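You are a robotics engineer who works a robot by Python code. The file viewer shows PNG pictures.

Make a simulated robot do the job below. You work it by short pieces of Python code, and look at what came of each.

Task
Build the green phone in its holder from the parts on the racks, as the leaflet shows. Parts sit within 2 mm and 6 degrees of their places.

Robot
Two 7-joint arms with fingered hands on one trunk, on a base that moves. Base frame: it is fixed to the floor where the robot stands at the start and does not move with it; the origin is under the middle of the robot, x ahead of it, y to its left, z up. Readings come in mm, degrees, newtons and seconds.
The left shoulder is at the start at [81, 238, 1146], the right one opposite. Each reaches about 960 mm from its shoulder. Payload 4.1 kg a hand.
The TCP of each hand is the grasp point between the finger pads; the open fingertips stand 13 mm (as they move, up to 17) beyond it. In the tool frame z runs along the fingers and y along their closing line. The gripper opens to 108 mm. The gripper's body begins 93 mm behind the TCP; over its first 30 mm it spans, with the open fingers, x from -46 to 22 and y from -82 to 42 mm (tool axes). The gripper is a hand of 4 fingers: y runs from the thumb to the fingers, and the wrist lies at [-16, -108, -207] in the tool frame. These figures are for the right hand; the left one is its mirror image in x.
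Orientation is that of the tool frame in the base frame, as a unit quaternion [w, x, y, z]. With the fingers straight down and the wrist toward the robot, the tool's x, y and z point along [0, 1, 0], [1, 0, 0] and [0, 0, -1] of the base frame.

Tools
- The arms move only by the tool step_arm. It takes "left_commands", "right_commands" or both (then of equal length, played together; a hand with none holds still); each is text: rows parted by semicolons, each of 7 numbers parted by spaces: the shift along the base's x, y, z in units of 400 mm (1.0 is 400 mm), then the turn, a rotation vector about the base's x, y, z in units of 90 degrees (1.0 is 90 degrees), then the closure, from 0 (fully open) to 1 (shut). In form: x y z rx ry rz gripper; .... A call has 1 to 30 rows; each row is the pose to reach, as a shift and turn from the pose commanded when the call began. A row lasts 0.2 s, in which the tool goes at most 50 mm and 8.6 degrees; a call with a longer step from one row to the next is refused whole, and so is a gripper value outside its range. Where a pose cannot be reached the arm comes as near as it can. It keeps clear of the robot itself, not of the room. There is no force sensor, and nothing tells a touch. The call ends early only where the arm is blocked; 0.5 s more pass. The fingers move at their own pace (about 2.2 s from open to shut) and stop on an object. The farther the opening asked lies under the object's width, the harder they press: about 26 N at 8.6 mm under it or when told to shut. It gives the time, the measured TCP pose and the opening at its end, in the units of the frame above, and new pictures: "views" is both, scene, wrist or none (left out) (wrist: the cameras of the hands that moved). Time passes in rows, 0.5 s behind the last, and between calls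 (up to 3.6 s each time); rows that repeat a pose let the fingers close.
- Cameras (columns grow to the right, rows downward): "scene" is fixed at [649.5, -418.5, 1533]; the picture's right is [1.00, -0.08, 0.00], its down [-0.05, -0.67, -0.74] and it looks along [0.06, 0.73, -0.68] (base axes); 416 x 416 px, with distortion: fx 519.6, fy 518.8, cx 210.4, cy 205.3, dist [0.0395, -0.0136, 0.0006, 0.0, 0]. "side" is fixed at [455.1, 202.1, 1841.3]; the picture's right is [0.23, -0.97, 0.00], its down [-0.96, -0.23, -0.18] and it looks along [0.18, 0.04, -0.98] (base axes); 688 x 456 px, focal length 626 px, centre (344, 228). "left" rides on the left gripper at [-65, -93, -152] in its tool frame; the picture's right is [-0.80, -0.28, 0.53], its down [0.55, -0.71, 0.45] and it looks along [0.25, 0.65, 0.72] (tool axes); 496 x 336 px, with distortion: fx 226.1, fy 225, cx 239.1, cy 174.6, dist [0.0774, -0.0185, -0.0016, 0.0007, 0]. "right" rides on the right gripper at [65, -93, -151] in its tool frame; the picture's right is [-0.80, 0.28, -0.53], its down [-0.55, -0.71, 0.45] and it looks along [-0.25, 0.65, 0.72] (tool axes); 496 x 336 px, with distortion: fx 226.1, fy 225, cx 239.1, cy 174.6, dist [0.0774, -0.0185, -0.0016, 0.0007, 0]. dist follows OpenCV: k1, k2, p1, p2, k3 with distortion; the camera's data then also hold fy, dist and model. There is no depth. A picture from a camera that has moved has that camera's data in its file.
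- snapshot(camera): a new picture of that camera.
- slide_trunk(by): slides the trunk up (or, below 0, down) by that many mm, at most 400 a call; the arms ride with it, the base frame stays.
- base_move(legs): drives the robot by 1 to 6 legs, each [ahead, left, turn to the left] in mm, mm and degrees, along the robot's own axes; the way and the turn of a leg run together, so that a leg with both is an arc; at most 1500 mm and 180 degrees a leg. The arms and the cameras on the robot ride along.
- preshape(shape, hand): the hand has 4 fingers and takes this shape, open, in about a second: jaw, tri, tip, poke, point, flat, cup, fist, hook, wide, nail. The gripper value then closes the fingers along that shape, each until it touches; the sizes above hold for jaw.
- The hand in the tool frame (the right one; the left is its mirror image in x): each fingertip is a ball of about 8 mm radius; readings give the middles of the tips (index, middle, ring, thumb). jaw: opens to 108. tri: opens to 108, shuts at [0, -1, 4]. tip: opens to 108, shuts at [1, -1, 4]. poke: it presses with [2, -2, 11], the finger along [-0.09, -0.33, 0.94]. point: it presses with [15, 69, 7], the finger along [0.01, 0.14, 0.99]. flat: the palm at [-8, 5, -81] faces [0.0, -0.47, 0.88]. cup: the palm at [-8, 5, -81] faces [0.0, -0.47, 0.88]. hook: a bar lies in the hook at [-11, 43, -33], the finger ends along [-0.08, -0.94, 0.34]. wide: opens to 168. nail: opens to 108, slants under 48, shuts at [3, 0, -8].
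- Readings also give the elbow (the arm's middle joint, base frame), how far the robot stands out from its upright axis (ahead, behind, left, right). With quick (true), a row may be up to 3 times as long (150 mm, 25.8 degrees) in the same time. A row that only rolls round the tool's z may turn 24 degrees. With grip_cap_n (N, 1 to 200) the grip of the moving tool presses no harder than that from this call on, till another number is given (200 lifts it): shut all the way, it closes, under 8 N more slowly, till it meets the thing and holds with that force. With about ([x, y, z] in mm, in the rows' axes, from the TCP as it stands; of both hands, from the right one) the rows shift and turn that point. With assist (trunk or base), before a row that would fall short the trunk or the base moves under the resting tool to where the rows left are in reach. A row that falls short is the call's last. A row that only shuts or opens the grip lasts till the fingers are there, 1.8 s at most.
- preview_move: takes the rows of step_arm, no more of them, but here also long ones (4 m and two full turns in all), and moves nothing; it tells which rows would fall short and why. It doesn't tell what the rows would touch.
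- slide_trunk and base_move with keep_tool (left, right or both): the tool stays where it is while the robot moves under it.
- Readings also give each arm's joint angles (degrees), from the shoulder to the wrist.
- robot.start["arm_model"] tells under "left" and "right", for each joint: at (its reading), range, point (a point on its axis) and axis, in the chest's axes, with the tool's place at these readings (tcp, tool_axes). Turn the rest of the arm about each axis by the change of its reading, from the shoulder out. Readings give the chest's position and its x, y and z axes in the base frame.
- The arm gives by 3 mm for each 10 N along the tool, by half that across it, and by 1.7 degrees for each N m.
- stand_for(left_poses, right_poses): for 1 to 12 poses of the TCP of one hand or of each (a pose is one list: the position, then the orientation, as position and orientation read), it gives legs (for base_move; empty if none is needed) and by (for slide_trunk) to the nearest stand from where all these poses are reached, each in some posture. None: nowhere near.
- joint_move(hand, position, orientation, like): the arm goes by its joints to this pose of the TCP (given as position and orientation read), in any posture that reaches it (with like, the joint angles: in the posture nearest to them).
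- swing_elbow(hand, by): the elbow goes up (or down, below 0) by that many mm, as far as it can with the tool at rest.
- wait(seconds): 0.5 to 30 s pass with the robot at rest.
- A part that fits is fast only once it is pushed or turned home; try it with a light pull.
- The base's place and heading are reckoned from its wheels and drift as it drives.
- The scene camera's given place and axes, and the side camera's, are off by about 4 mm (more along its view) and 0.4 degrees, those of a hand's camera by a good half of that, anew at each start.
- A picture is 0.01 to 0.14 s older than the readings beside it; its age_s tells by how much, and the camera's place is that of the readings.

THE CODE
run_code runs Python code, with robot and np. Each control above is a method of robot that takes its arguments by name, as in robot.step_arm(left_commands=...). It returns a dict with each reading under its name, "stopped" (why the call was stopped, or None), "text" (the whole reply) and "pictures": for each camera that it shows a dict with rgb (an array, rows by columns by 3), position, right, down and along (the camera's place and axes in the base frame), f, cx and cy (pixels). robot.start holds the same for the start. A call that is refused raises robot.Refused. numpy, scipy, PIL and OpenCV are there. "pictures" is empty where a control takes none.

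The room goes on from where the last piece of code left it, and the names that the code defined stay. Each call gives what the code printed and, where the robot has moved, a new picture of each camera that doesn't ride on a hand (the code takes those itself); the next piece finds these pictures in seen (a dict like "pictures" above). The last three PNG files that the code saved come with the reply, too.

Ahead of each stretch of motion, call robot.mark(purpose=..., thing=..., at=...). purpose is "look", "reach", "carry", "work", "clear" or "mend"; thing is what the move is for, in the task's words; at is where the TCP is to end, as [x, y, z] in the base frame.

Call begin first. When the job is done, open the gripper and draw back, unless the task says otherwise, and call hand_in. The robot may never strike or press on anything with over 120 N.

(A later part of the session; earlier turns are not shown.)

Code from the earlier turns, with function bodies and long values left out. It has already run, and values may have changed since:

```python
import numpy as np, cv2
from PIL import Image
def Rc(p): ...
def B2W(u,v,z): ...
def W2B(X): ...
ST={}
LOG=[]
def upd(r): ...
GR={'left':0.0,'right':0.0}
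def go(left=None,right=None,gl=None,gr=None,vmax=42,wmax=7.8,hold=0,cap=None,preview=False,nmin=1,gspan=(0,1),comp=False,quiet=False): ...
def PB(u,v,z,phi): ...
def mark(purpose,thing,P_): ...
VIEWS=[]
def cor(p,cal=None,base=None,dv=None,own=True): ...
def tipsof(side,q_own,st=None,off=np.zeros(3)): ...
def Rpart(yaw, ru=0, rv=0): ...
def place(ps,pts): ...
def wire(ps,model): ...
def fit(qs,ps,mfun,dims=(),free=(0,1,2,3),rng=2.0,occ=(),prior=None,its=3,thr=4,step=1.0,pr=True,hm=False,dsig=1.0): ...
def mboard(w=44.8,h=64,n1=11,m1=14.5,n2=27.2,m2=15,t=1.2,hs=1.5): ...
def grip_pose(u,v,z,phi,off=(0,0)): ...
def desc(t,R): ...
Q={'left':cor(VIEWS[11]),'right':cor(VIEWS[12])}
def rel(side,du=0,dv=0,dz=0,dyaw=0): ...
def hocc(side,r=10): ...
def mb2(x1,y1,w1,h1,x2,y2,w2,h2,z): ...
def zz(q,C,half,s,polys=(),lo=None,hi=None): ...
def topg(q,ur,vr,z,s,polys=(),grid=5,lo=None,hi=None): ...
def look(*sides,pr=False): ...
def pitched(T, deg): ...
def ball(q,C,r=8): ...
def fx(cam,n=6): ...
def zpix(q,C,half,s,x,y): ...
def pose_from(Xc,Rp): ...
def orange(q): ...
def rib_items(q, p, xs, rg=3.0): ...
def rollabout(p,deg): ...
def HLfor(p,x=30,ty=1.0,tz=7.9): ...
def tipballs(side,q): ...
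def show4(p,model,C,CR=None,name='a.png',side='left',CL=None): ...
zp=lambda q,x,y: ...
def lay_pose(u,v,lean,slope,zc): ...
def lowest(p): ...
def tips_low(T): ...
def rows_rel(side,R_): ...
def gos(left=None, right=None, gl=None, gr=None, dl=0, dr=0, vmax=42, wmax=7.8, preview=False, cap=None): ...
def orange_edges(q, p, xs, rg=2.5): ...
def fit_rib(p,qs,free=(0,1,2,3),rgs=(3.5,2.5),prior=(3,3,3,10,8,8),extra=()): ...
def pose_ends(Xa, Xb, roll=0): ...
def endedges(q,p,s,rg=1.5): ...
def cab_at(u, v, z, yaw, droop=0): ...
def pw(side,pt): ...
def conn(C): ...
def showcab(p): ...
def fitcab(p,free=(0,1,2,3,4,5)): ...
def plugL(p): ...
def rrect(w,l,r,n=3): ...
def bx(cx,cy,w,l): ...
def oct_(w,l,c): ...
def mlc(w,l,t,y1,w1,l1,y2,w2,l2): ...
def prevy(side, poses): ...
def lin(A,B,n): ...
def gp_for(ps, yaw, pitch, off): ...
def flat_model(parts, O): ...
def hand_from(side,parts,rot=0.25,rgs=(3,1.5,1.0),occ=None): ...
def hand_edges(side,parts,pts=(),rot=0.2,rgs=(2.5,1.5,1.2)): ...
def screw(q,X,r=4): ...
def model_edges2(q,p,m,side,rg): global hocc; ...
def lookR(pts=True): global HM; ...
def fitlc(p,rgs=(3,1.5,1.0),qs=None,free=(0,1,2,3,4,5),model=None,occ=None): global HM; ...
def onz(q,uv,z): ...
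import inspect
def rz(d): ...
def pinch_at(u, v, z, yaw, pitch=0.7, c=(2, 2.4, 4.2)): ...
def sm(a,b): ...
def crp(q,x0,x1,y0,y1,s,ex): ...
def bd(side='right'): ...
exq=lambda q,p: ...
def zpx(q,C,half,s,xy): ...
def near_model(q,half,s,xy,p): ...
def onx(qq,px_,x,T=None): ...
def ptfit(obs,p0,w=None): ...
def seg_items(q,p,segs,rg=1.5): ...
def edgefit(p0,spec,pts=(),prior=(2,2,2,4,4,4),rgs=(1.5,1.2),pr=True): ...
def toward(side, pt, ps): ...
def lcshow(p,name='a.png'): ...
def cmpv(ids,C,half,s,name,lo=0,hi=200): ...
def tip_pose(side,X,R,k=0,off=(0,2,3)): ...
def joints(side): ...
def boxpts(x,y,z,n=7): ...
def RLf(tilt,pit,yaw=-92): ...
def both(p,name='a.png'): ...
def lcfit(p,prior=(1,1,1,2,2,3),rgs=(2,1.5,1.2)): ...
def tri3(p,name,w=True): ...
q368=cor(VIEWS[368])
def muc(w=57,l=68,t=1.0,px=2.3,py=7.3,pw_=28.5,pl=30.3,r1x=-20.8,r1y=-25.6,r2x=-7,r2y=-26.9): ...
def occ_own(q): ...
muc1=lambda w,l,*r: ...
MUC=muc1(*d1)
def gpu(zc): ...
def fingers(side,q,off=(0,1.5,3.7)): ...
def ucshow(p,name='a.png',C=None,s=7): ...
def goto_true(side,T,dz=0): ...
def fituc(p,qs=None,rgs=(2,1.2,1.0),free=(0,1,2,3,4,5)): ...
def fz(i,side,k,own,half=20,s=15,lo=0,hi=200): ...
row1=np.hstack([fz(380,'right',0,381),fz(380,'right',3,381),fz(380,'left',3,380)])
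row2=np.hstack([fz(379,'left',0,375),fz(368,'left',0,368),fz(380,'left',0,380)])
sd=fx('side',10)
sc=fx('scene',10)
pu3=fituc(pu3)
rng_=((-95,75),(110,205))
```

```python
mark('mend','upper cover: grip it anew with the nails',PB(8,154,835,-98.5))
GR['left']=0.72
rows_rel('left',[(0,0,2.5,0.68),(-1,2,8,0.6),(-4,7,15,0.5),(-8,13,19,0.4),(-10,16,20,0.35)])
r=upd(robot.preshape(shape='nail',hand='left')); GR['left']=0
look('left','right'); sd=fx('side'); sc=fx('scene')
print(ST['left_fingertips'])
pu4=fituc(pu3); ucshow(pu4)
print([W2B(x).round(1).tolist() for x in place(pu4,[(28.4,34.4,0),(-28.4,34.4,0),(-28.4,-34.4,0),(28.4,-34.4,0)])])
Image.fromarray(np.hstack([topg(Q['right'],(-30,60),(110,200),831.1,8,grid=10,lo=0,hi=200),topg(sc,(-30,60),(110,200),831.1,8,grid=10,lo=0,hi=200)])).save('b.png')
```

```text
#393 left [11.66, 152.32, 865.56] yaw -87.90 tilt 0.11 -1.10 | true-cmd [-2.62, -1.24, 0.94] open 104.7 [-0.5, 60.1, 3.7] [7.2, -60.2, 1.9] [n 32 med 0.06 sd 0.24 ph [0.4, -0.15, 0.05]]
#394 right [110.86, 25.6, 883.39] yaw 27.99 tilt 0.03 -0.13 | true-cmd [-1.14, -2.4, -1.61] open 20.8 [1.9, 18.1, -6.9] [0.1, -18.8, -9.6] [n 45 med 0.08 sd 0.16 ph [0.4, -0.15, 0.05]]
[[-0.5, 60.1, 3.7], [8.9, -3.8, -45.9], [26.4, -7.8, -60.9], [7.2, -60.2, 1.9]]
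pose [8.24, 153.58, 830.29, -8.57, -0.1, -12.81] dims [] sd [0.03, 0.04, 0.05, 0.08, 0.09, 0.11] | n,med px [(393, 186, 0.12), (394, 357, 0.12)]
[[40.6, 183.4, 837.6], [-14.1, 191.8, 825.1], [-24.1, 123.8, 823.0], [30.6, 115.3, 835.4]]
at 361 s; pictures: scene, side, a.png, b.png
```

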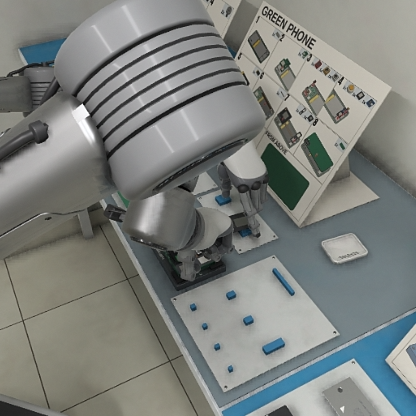

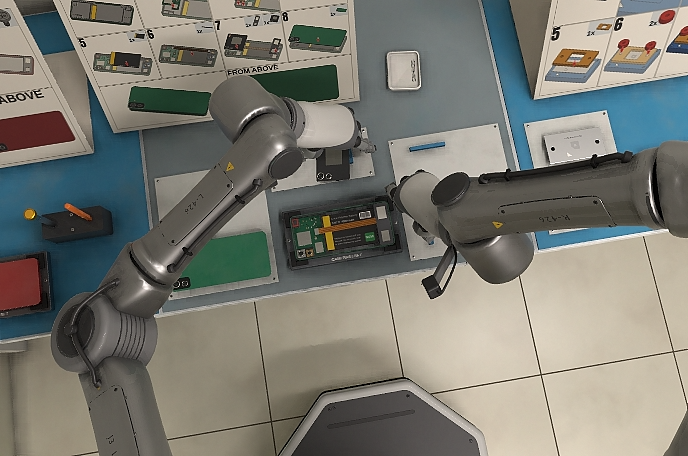

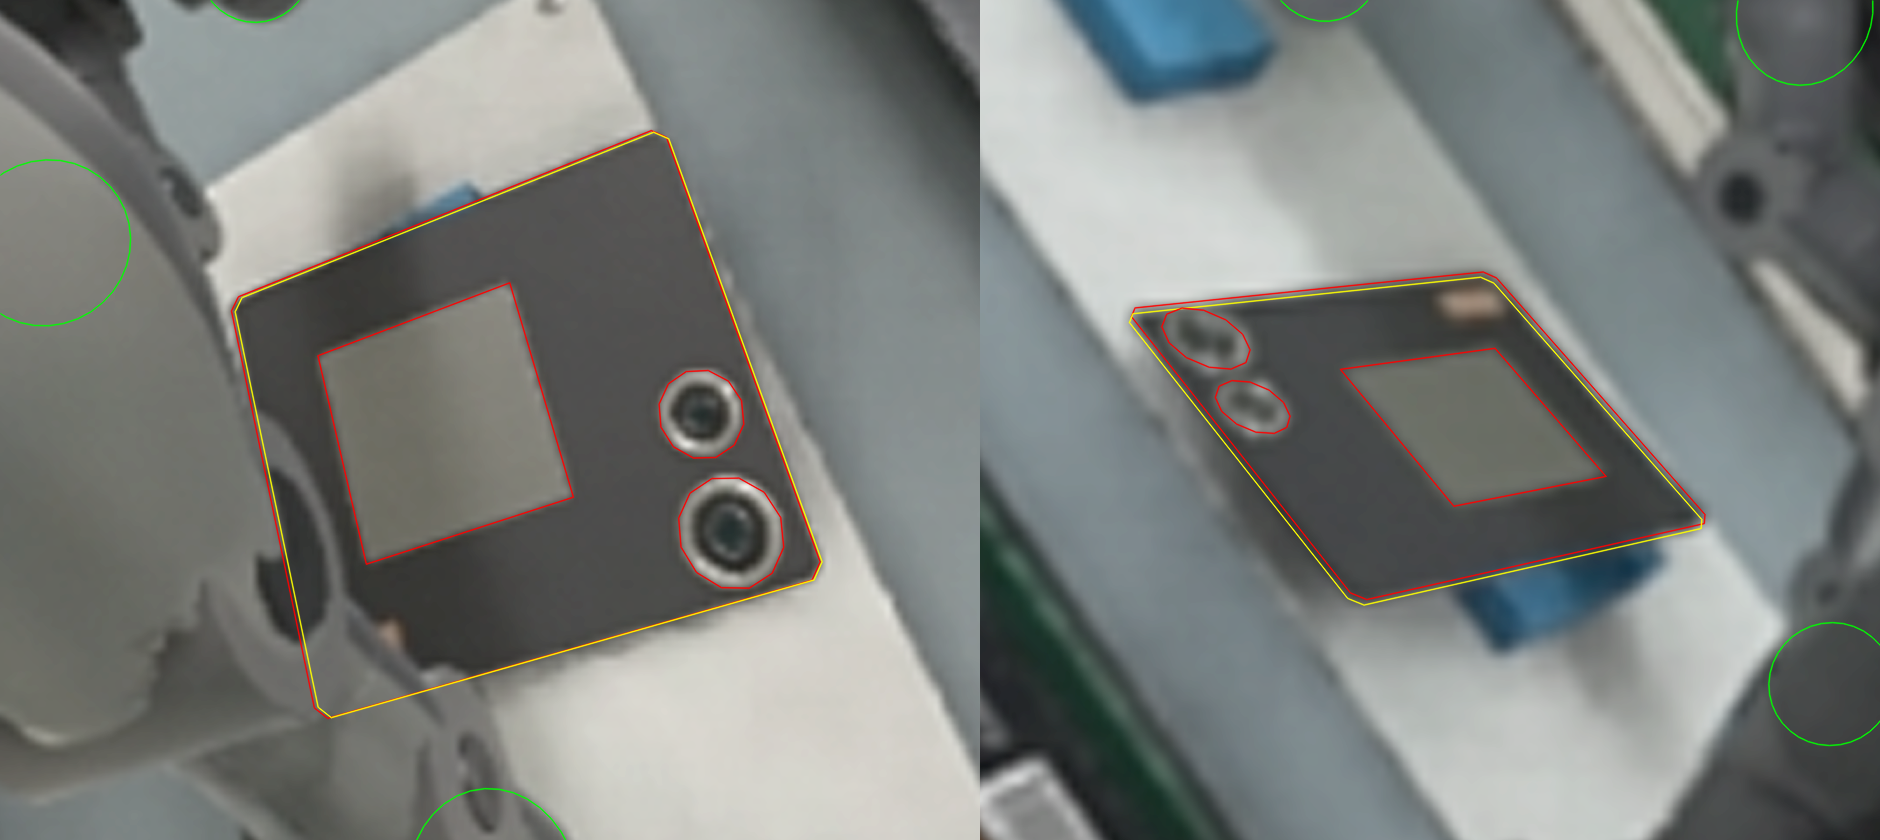

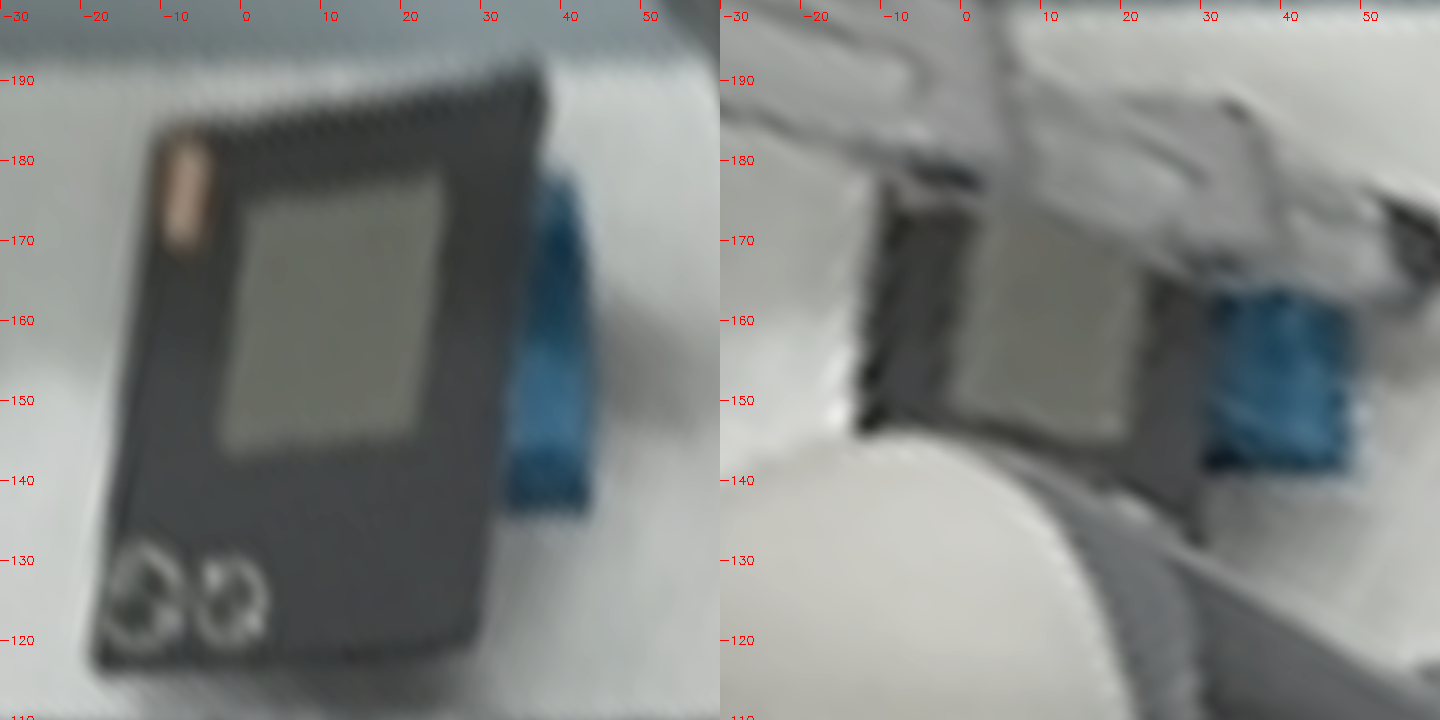

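```python
Rh=pitched(PB(0,0,0,-98.57),12)[1]
eL=place(pu4,[(-28.4,5,0)])[0]; ex_=Rpart(pu4[3],0,0)[:,0]
def thumb_at(gap,zc,f=(3.5,-36.3,-5.2)):
    X=eL-ex_*gap; X[2]=zc; return (X-Rh@(np.array(f)+[0,1.5,3.7]),Rh)
Ta=thumb_at(8.5,836); print(desc(*Ta),W2B(eL))
mark('mend','upper cover: grip it anew with the nails',thumb_at(3,831.3))
Tc=goto_true('left',Ta,-0.8)
go(left=[Tc],preview=True)
r=go(left=[Tc],gl=0.48,vmax=10,nmin=7,gspan=(0,0.6),cap=2,quiet=True); print(ST['stopped'],ST['left_opening'],ST['left_fingertips'])
look('left','right')
def fingers(side,q,off=(0,1.5,3.7)):
    tp=tipsof(side,Q[side],off=np.array(off)); return [(ball(q,t),(0,255,0)) for t in tp[[0,3]]]
def fituc(p,qs=None,rgs=(2,1.2,1.0),free=(0,1,2,3,4,5)):
    qs=qs or [Q['left'],Q['right']]
    for rg in rgs: p,_=fit(qs,p,lambda:MUC,free=free,rng=rg,hm=True,occ=hocc('left',9),pr=(rg==rgs[-1]))
    return p
def rep_uc(p):
    tp=tipsof('left',Q['left'],off=np.array([0,1.5,3.7])); Rp=Rpart(*p[3:6])
    for nm,t in(('index',tp[0]),('thumb',tp[3])): print(nm,'bench',W2B(t).round(1),'cover frame',(Rp.T@(t-B2W(*p[:3]))).round(1))
pu5=fituc(pu4); ucshow(pu5); rep_uc(pu5)
```

```text
[6.63, 155.44, 841.77] yaw -98.57 tilt -1.79 -11.87 [-18.4 162.7 824.2]
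5 rows every row is in reach
left fingertips at the last pose, as now bent (base frame): [[759.0, 236.0, 849.0], [750.0, 310.0, 884.0], [766.0, 321.0, 896.0], [737.0, 353.0, 825.0]]
None 58.4 [[-0.1, 34.2, -2.9], [9.0, -4.5, -50.9], [26.4, -7.8, -60.9], [2.4, -35.3, -4.2]]
#395 left [5.83, 156.49, 840.35] yaw -98.53 tilt -1.81 -11.68 | true-cmd [-3.41, -0.19, 0.32] open 58.4 [-0.1, 34.2, -2.9] [2.4, -35.3, -4.2] [n 23 med 0.07 sd 0.42 ph [0.4, -0.15, 0.05]]
#396 right [110.88, 25.55, 883.48] yaw 27.99 tilt 0.01 -0.10 | true-cmd [-1.12, -2.45, -1.52] open 20.8 [1.9, 18.1, -6.9] [0.1, -18.8, -9.6] [n 49 med 0.08 sd 0.17 ph [0.4, -0.15, 0.05]]
pose [8.15, 153.51, 830.3, -8.69, -0.08, -12.88] dims [] sd [0.04, 0.03, 0.04, 0.09, 0.09, 0.1] | n,med px [(395, 168, 0.13), (396, 313, 0.12)]
index bench [ 40.5 151.2 846.9] cover frame [35.2  3.   8.9]
thumb bench [-26.6 163.8 833.9] cover frame [-34.3   5.1  11.3]
at 363 s; pictures: scene, side, a.png
```

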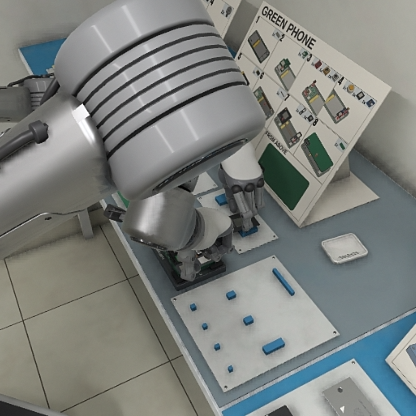

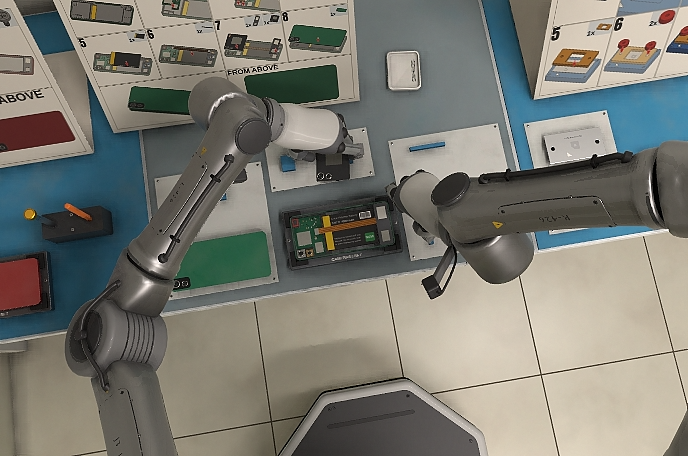

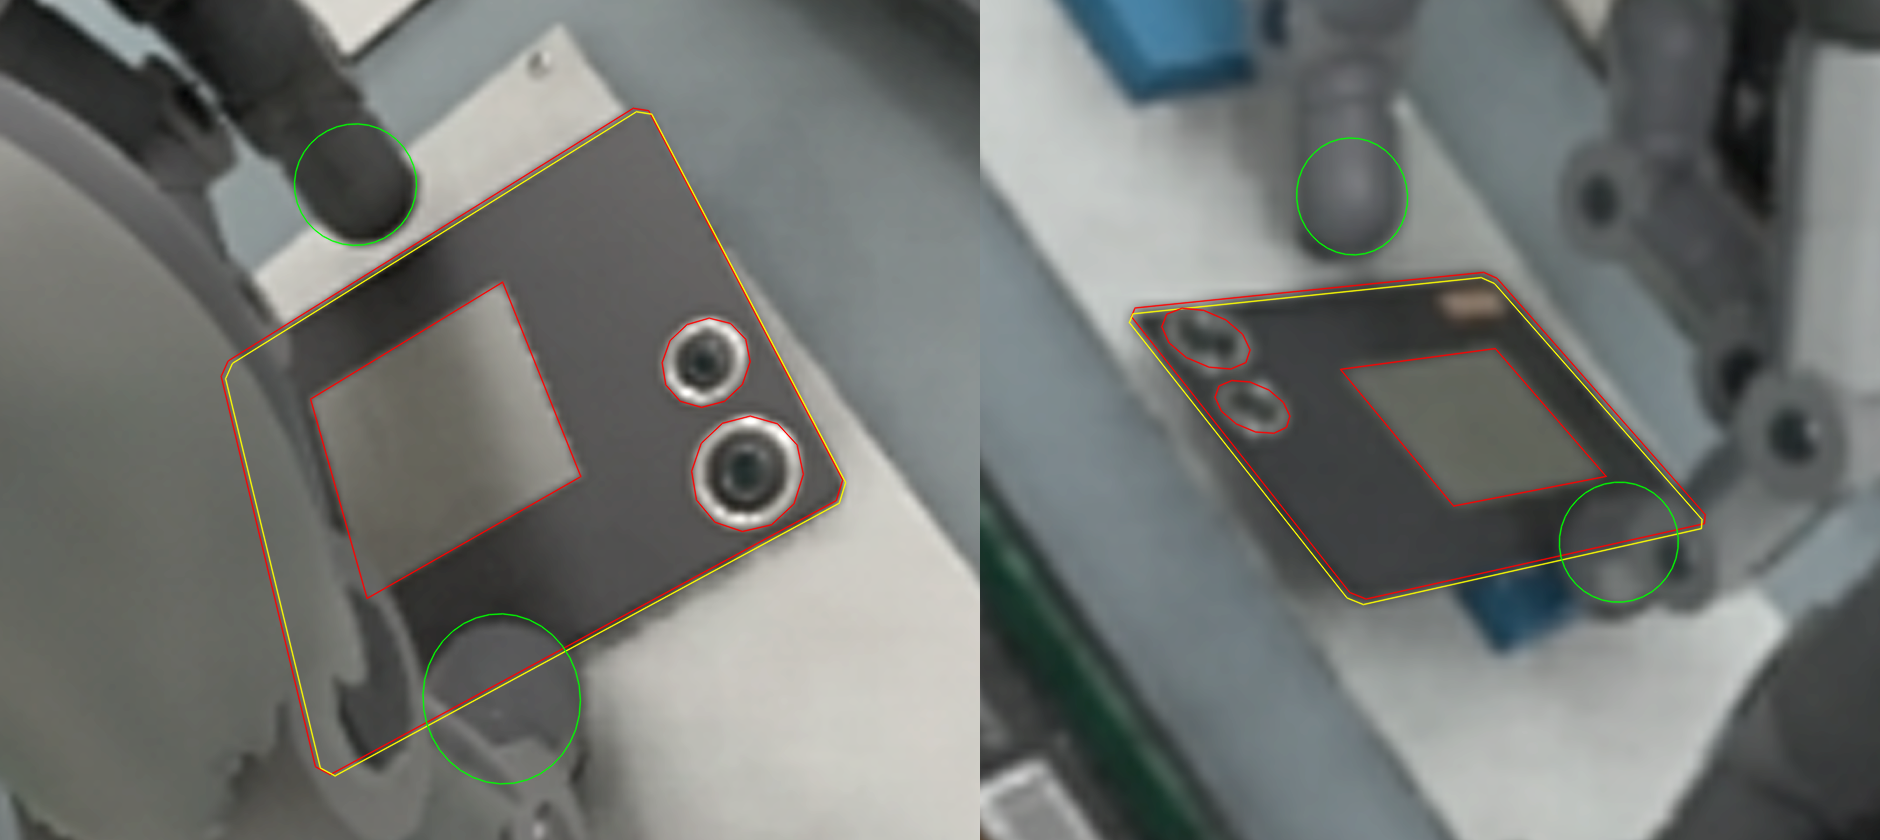

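```python
r=go(left=[rel('left',0,0,-3.0)],nmin=3,quiet=True); print(ST['stopped'],ST['left_opening'],ST['left_fingertips'])
look('left','right')
pu5=fituc(pu5); ucshow(pu5); rep_uc(pu5)
```

```text
None 56.4 [[0.3, 35.7, -2.9], [10.1, -5.1, -50.7], [27.1, -7.8, -58.9], [3.2, -36.6, -4.5]]
#397 left [4.88, 155.95, 838.35] yaw -98.51 tilt -1.76 -11.49 | true-cmd [-4.36, -0.73, 1.32] open 56.4 [0.3, 35.7, -2.9] [3.2, -36.6, -4.5] [n 21 med 0.11 sd 0.46 ph [0.4, -0.15, 0.05]]
#398 right [110.8, 25.33, 883.52] yaw 28.00 tilt 0.06 -0.10 | true-cmd [-1.2, -2.67, -1.48] open 20.8 [1.9, 18.1, -6.9] [0.1, -18.8, -9.6] [n 49 med 0.06 sd 0.17 ph [0.4, -0.15, 0.05]]
pose [8.15, 153.54, 830.19, -8.61, -0.02, -12.84] dims [] sd [0.04, 0.03, 0.04, 0.1, 0.09, 0.1] | n,med px [(397, 162, 0.13), (398, 316, 0.12)]
index bench [ 41.1 150.8 845.1] cover frame [35.5  2.6  7.2]
thumb bench [-28.8 164.2 832.1] cover frame [-36.8   5.2  10. ]
at 364 s; pictures: scene, side, a.png
```

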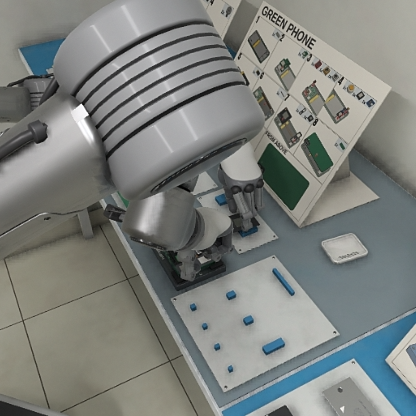

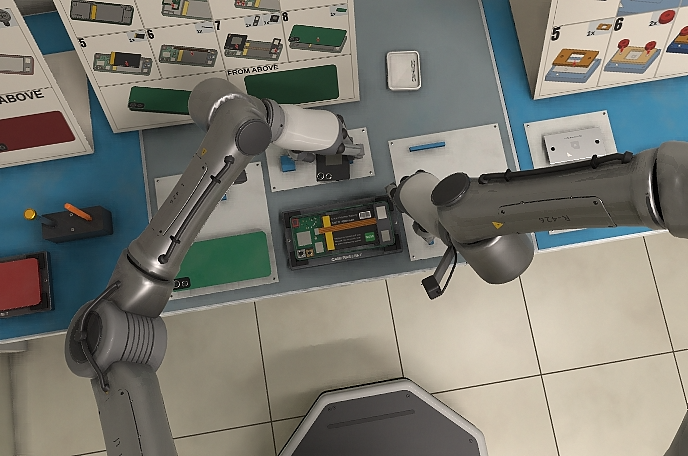

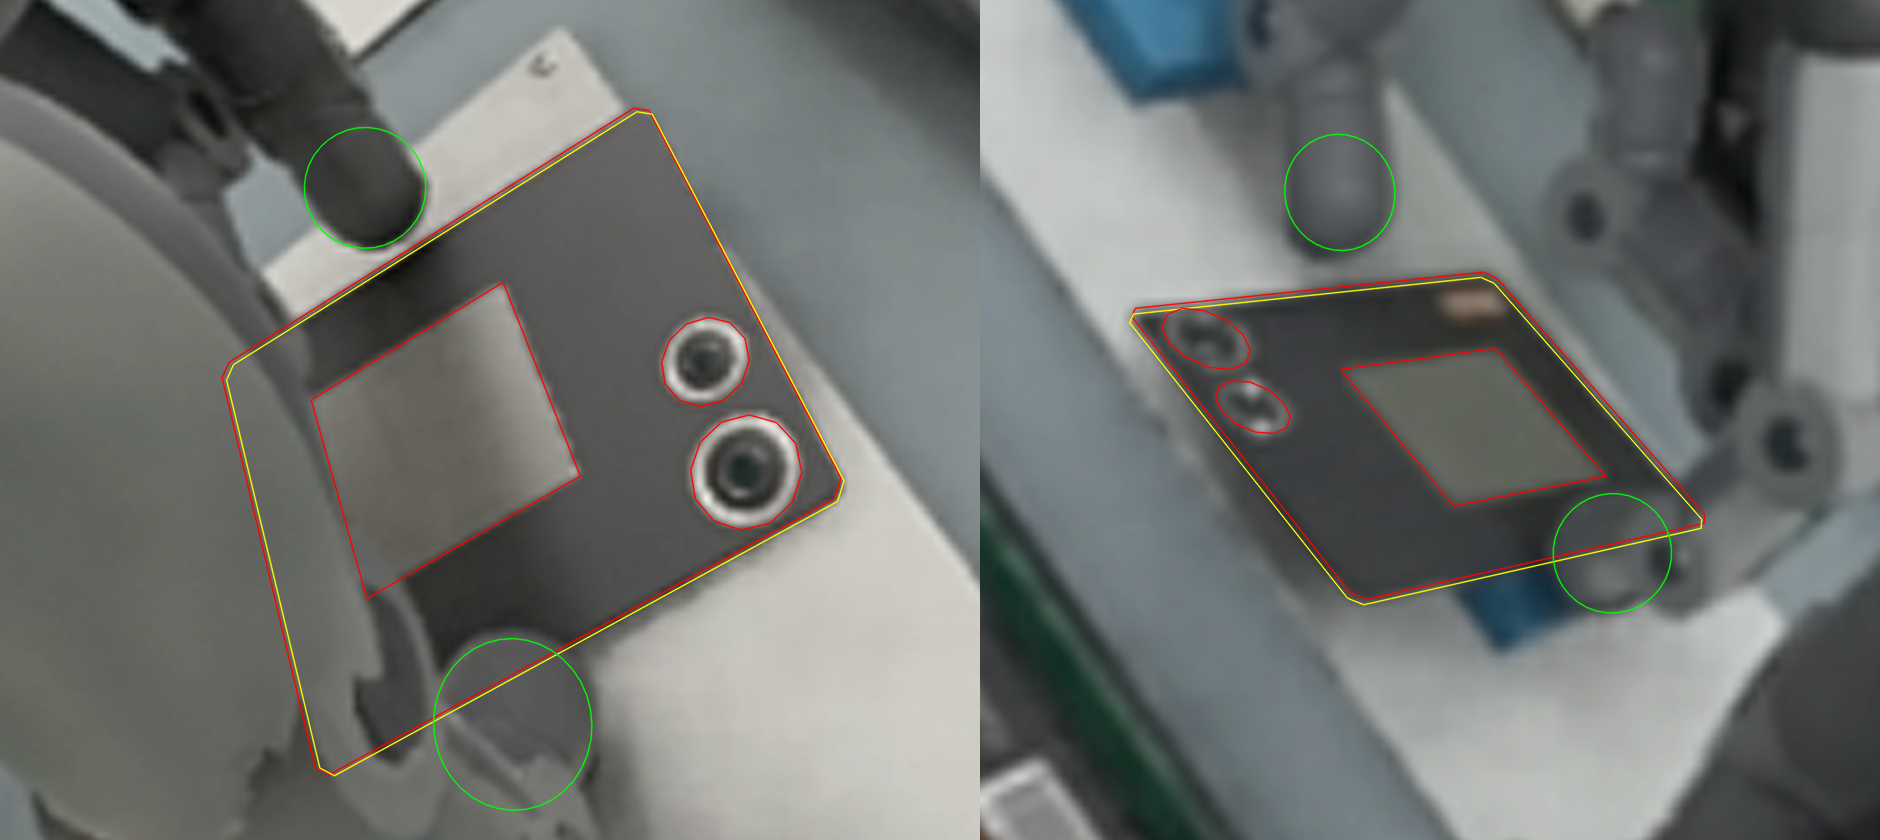

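```python
r=go(left=[rel('left',2.6,-0.4,-1.5)],nmin=3,quiet=True); print(ST['stopped'],ST['left_opening'],ST['left_fingertips'])
look('left','right')
pu5=fituc(pu5); ucshow(pu5); rep_uc(pu5)
```

```text
None 56.3 [[0.3, 35.7, -2.9], [10.1, -5.1, -50.7], [27.1, -7.8, -58.9], [3.3, -36.6, -5.3]]
#399 left [6.5, 155.65, 838.73] yaw -98.54 tilt -1.70 -11.30 | true-cmd [-5.35, -0.63, 3.2] open 56.3 [0.3, 35.7, -2.9] [3.3, -36.6, -5.3] [n 21 med 0.10 sd 0.46 ph [0.4, -0.15, 0.05]]
#400 right [110.74, 25.2, 883.74] yaw 28.00 tilt 0.03 -0.13 | true-cmd [-1.26, -2.8, -1.26] open 20.8 [1.9, 18.1, -6.9] [0.1, -18.8, -9.6] [n 50 med 0.07 sd 0.17 ph [0.4, -0.15, 0.05]]
pose [8.23, 153.48, 830.36, -8.67, -0.07, -12.77] dims [] sd [0.04, 0.03, 0.04, 0.09, 0.09, 0.1] | n,med px [(399, 161, 0.13), (400, 330, 0.12)]
index bench [ 42.8 150.5 845.3] cover frame [37.   2.6  6.9]
thumb bench [-27.3 164.1 833.3] cover frame [-35.2   5.3  10.8]
at 364 s; pictures: scene, side, a.png
```

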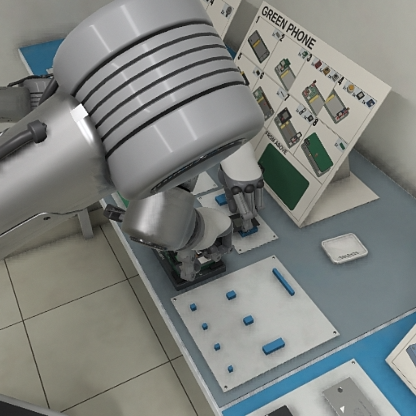

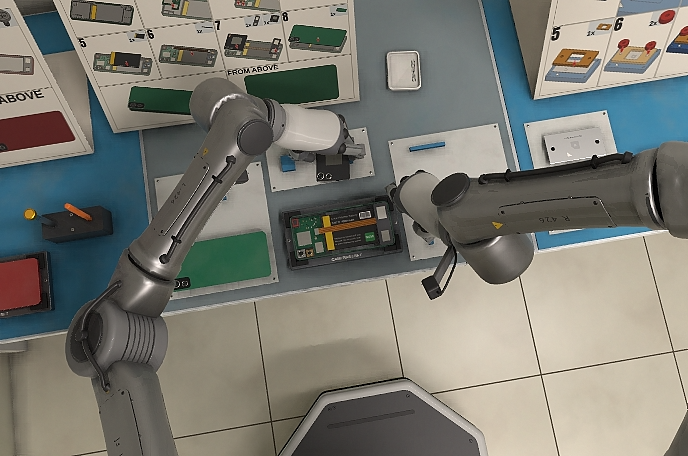

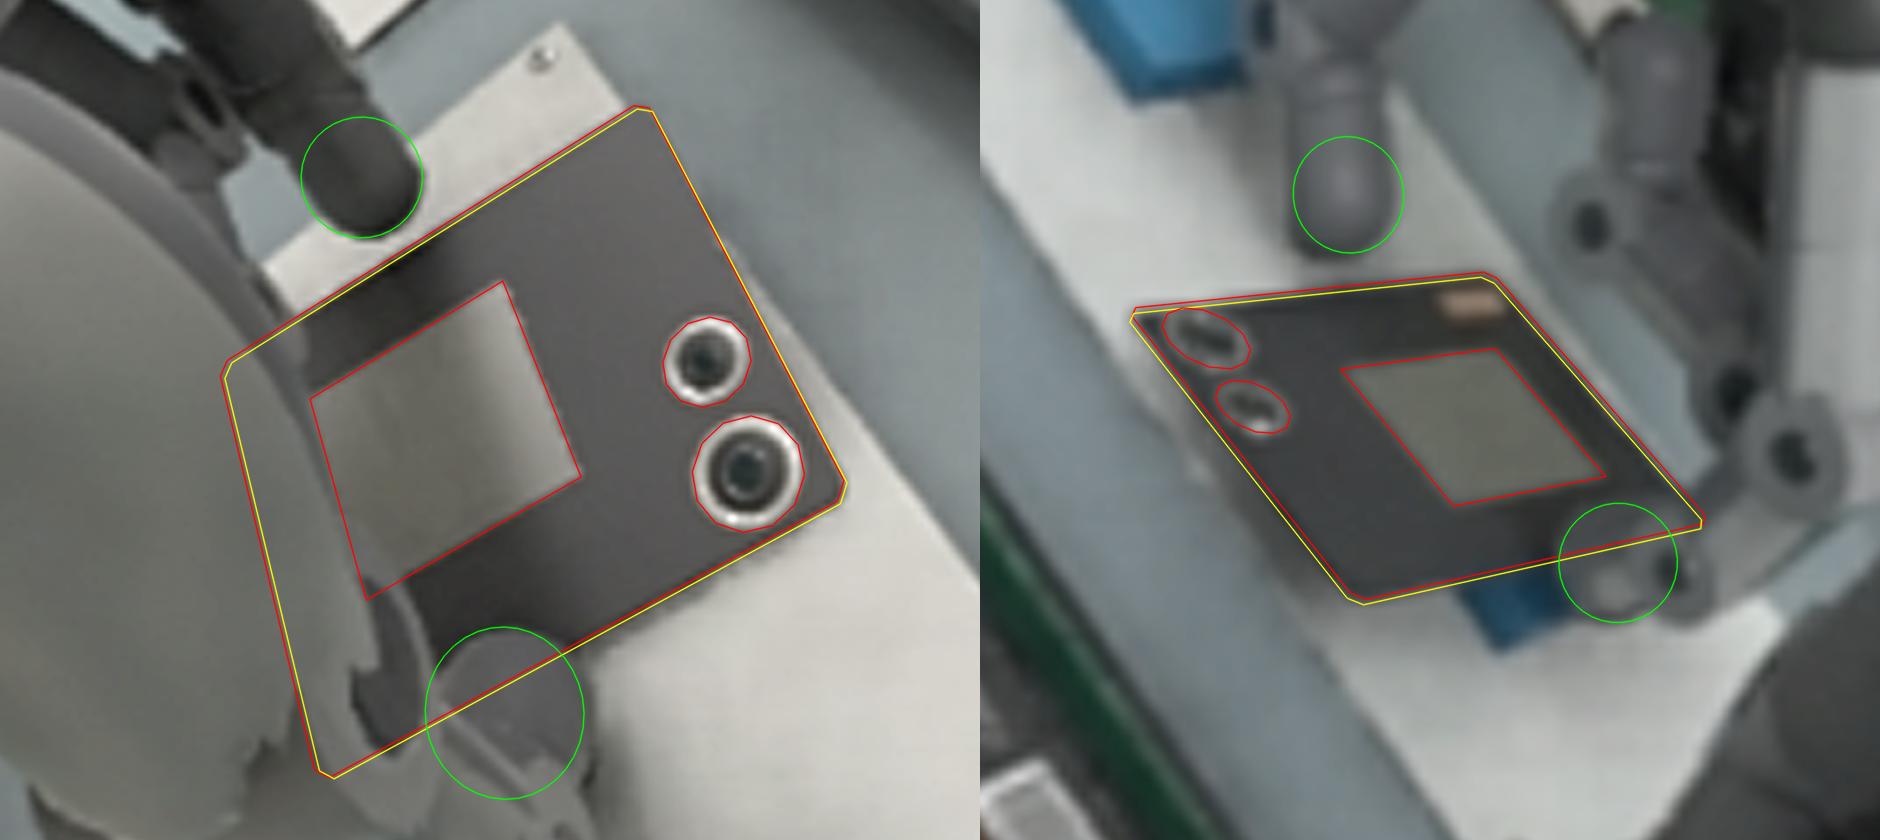

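```python
sd=fx('side'); sc=fx('scene')
stM=(np.array([-66.3,161.3,831.1,0,0,0.]),[(bx(0,0,21.5,26),-9.3,0)])
C=B2W(-42,163,832)
Image.fromarray(np.hstack([zz(Q['right'],C,22,14,wire(*stM),lo=0,hi=170),zz(sd,C,22,14,wire(*stM),lo=0,hi=220),zz(sc,C,22,14,wire(*stM),lo=0,hi=220)])).save('a.png')
Image.fromarray(zz(Q['left'],C,50,9,wire(*stM)+fingers('left',Q['left']),lo=0,hi=170)).save('b.png')
```

```text
at 364 s; pictures: a.png, b.png
```

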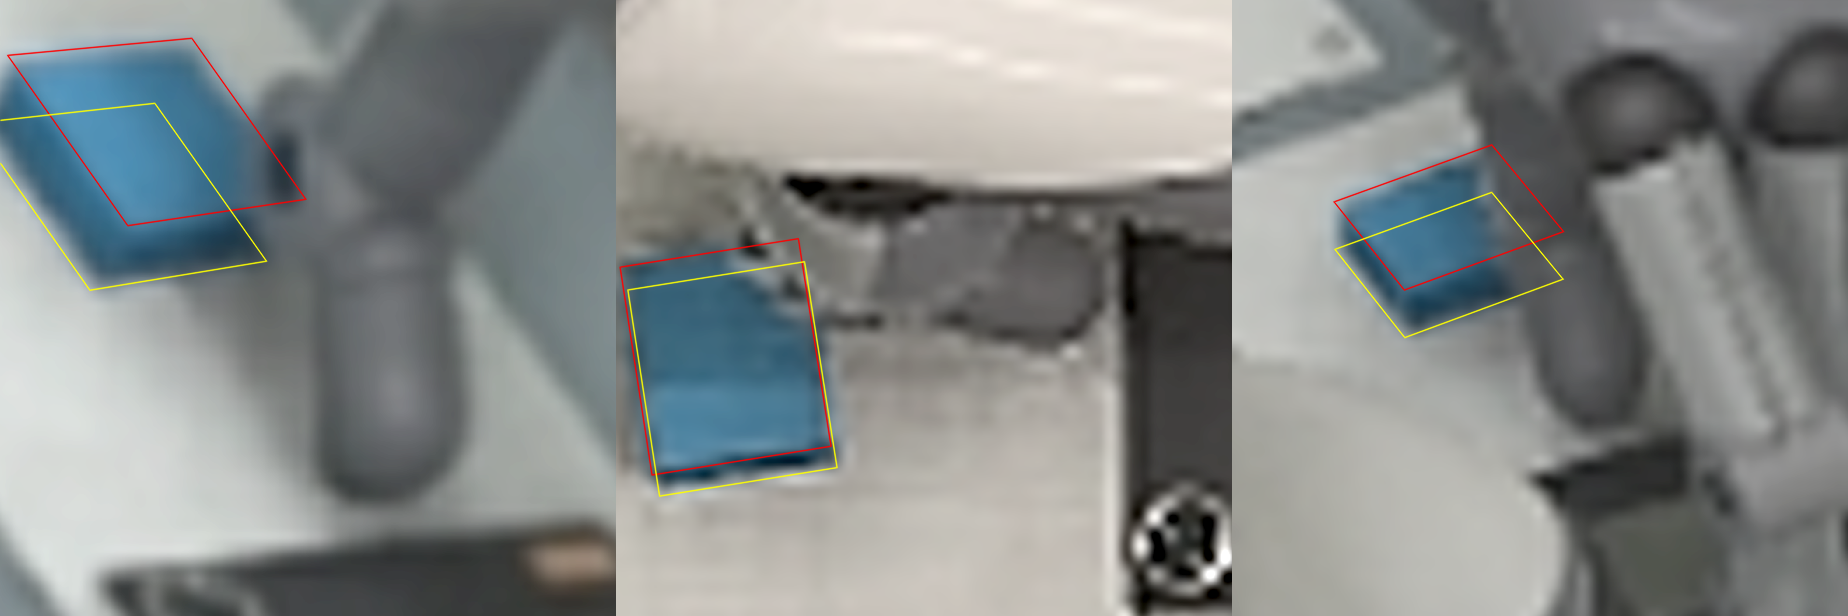

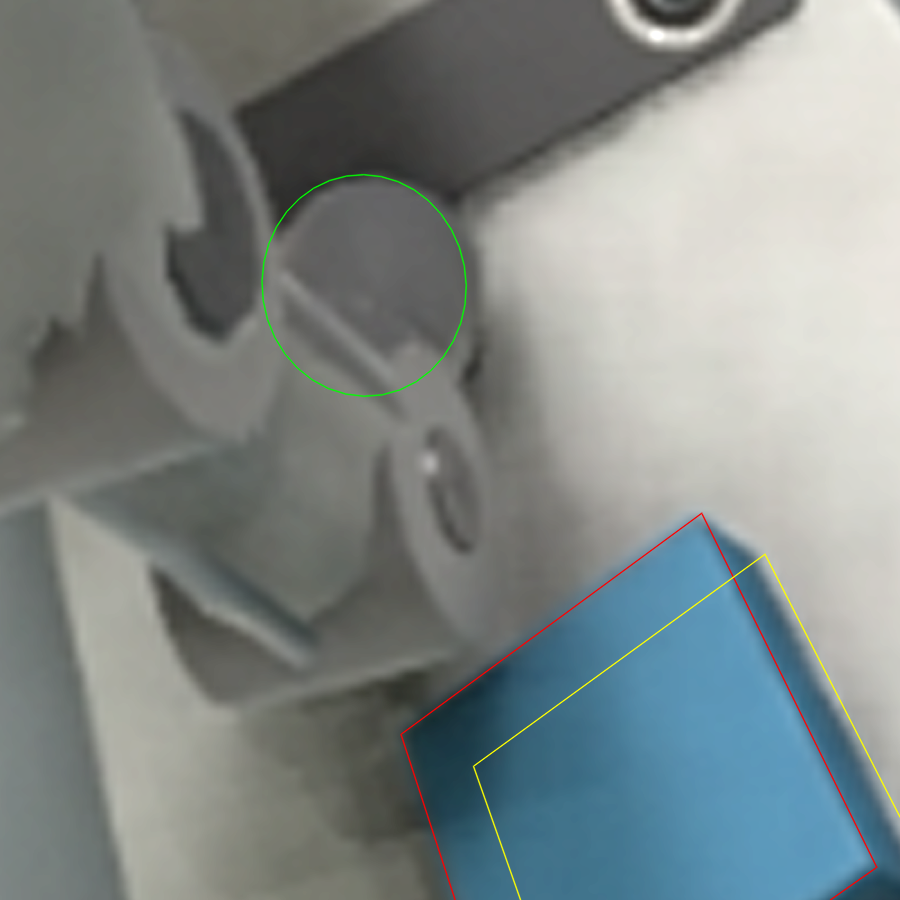

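```python
rows_rel('left',[(0.3,0,0.7,0.49),(0.6,0,1.1,0.51),(0.6,0,1.1,0.53),(0.6,0,1.1,0.55),(0.6,0,1.1,0.57)]); print(bd('left'))
look('left','right')
pu5=fituc(pu5); ucshow(pu5); rep_uc(pu5)
```

```text
(65.82, 54.4, [0.7, 33.5, -4.1], [1.6, -32.3, -5.2], [10.5, 154.4, 836.0])
#401 left [8.02, 155.1, 836.84] yaw -98.55 tilt -1.77 -11.36 | true-cmd [-4.42, -1.18, 0.21] open 54.4 [0.7, 33.5, -4.1] [1.6, -32.3, -5.2] [n 20 med 0.08 sd 0.48 ph [0.4, -0.15, 0.05]]
#402 right [110.87, 25.51, 883.55] yaw 28.00 tilt 0.02 -0.10 | true-cmd [-1.13, -2.49, -1.45] open 20.8 [1.9, 18.1, -6.9] [0.1, -18.8, -9.6] [n 50 med 0.07 sd 0.17 ph [0.4, -0.15, 0.05]]
pose [8.45, 153.33, 830.44, -8.81, -0.12, -12.8] dims [] sd [0.04, 0.03, 0.04, 0.09, 0.09, 0.1] | n,med px [(401, 156, 0.12), (402, 323, 0.13)]
index bench [ 42.  150.7 844.2] cover frame [35.7  2.9  6. ]
thumb bench [-21.9 161.2 832.2] cover frame [-30.1   3.3   8.4]
at 366 s; pictures: scene, side, a.png
```

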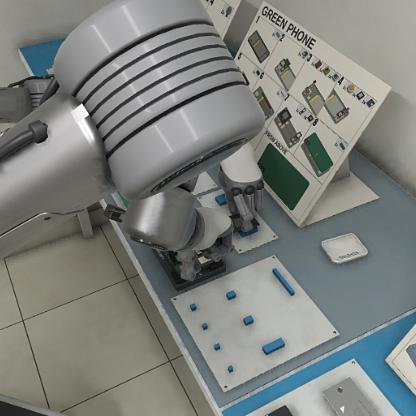

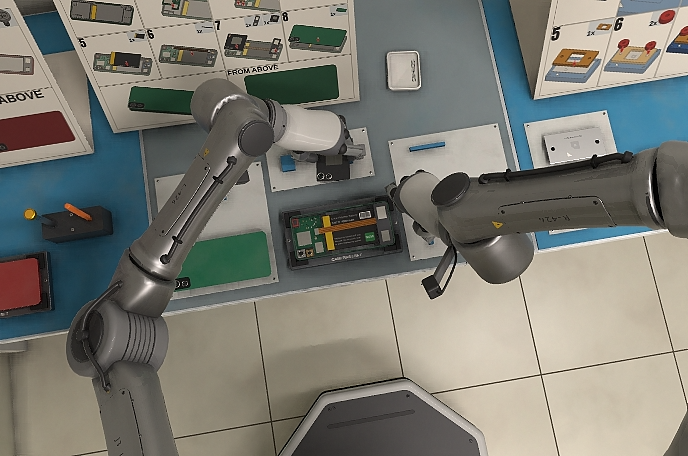

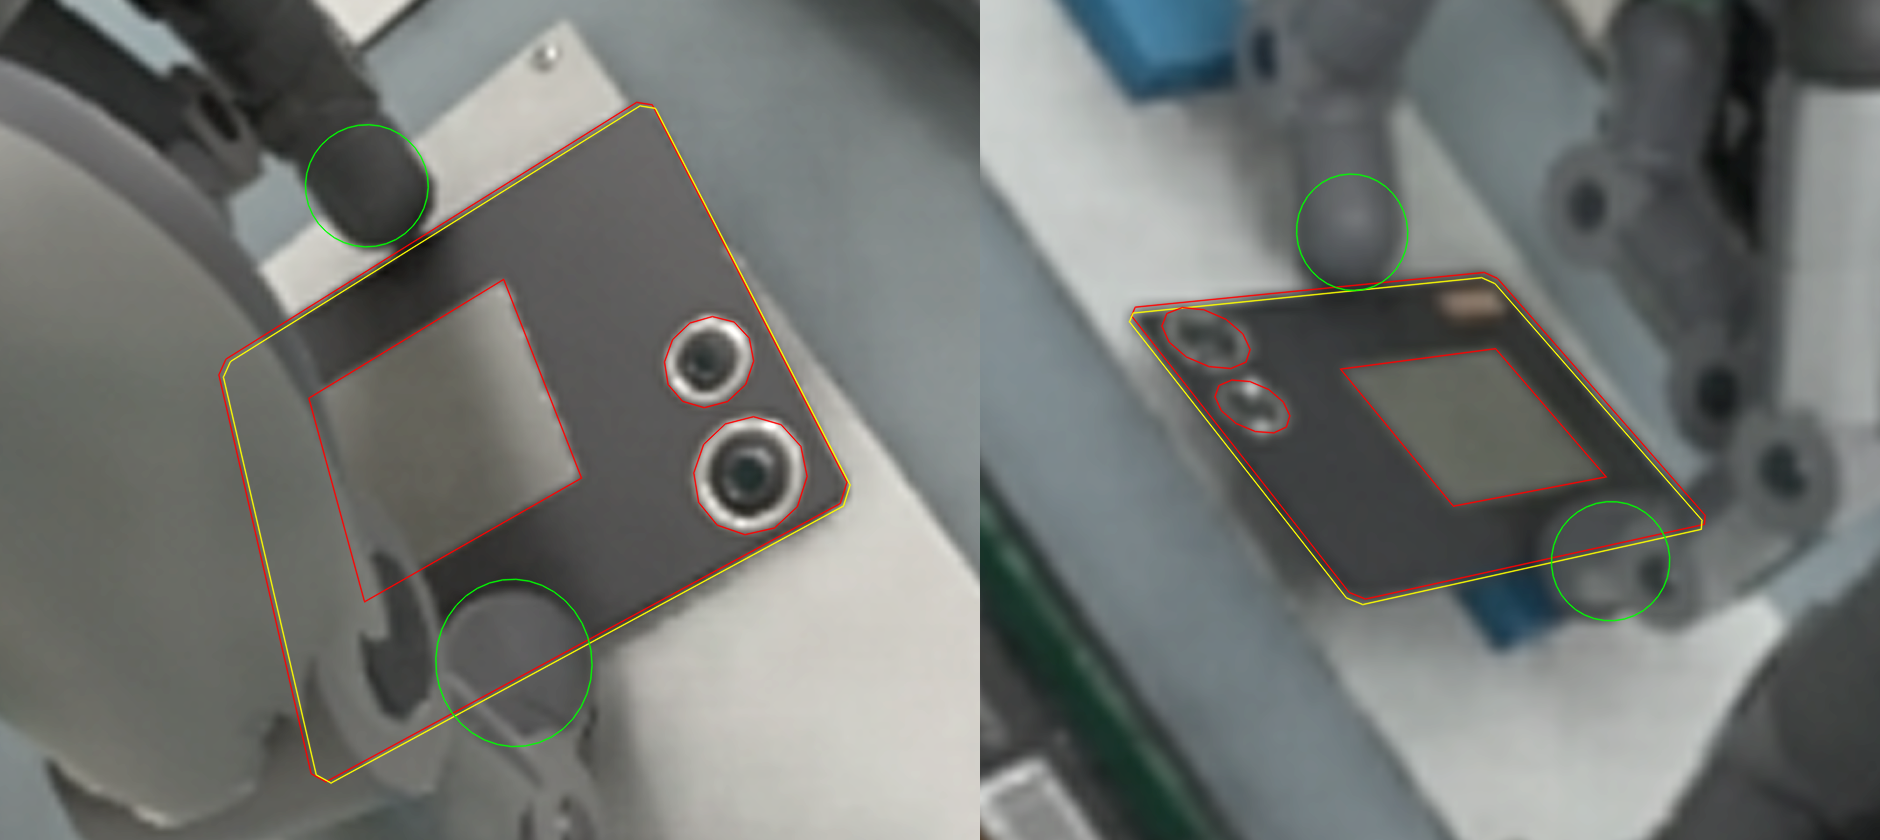

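```python
upd(robot.wait(seconds=0.8)); print(bd('left'))
look('left','right')
pu5=fituc(pu5); ucshow(pu5); rep_uc(pu5)
```

```text
(65.82, 54.4, [0.7, 33.5, -4.1], [1.6, -32.3, -5.2], [10.5, 154.4, 836.0])
#403 left [9.64, 154.98, 836.14] yaw -98.71 tilt -1.94 -11.19 | true-cmd [-2.8, -1.3, -0.49] open 54.4 [0.7, 33.5, -4.1] [1.6, -32.3, -5.2] [n 21 med 0.09 sd 0.23 ph [0.4, -0.15, 0.05]]
#404 right [110.81, 25.46, 883.54] yaw 27.98 tilt 0.02 -0.15 | true-cmd [-1.19, -2.54, -1.46] open 20.8 [1.9, 18.1, -6.9] [0.1, -18.8, -9.6] [n 53 med 0.08 sd 0.16 ph [0.4, -0.15, 0.05]]
pose [8.93, 153.0, 830.85, -8.7, -0.23, -12.3] dims [] sd [0.04, 0.04, 0.04, 0.1, 0.09, 0.11] | n,med px [(403, 155, 0.13), (404, 307, 0.13)]
index bench [ 43.6 150.5 843.4] cover frame [36.5  3.   4.9]
thumb bench [-20.3 161.2 831.5] cover frame [-29.3   3.8   6.9]
at 367 s; pictures: scene, side, a.png
```

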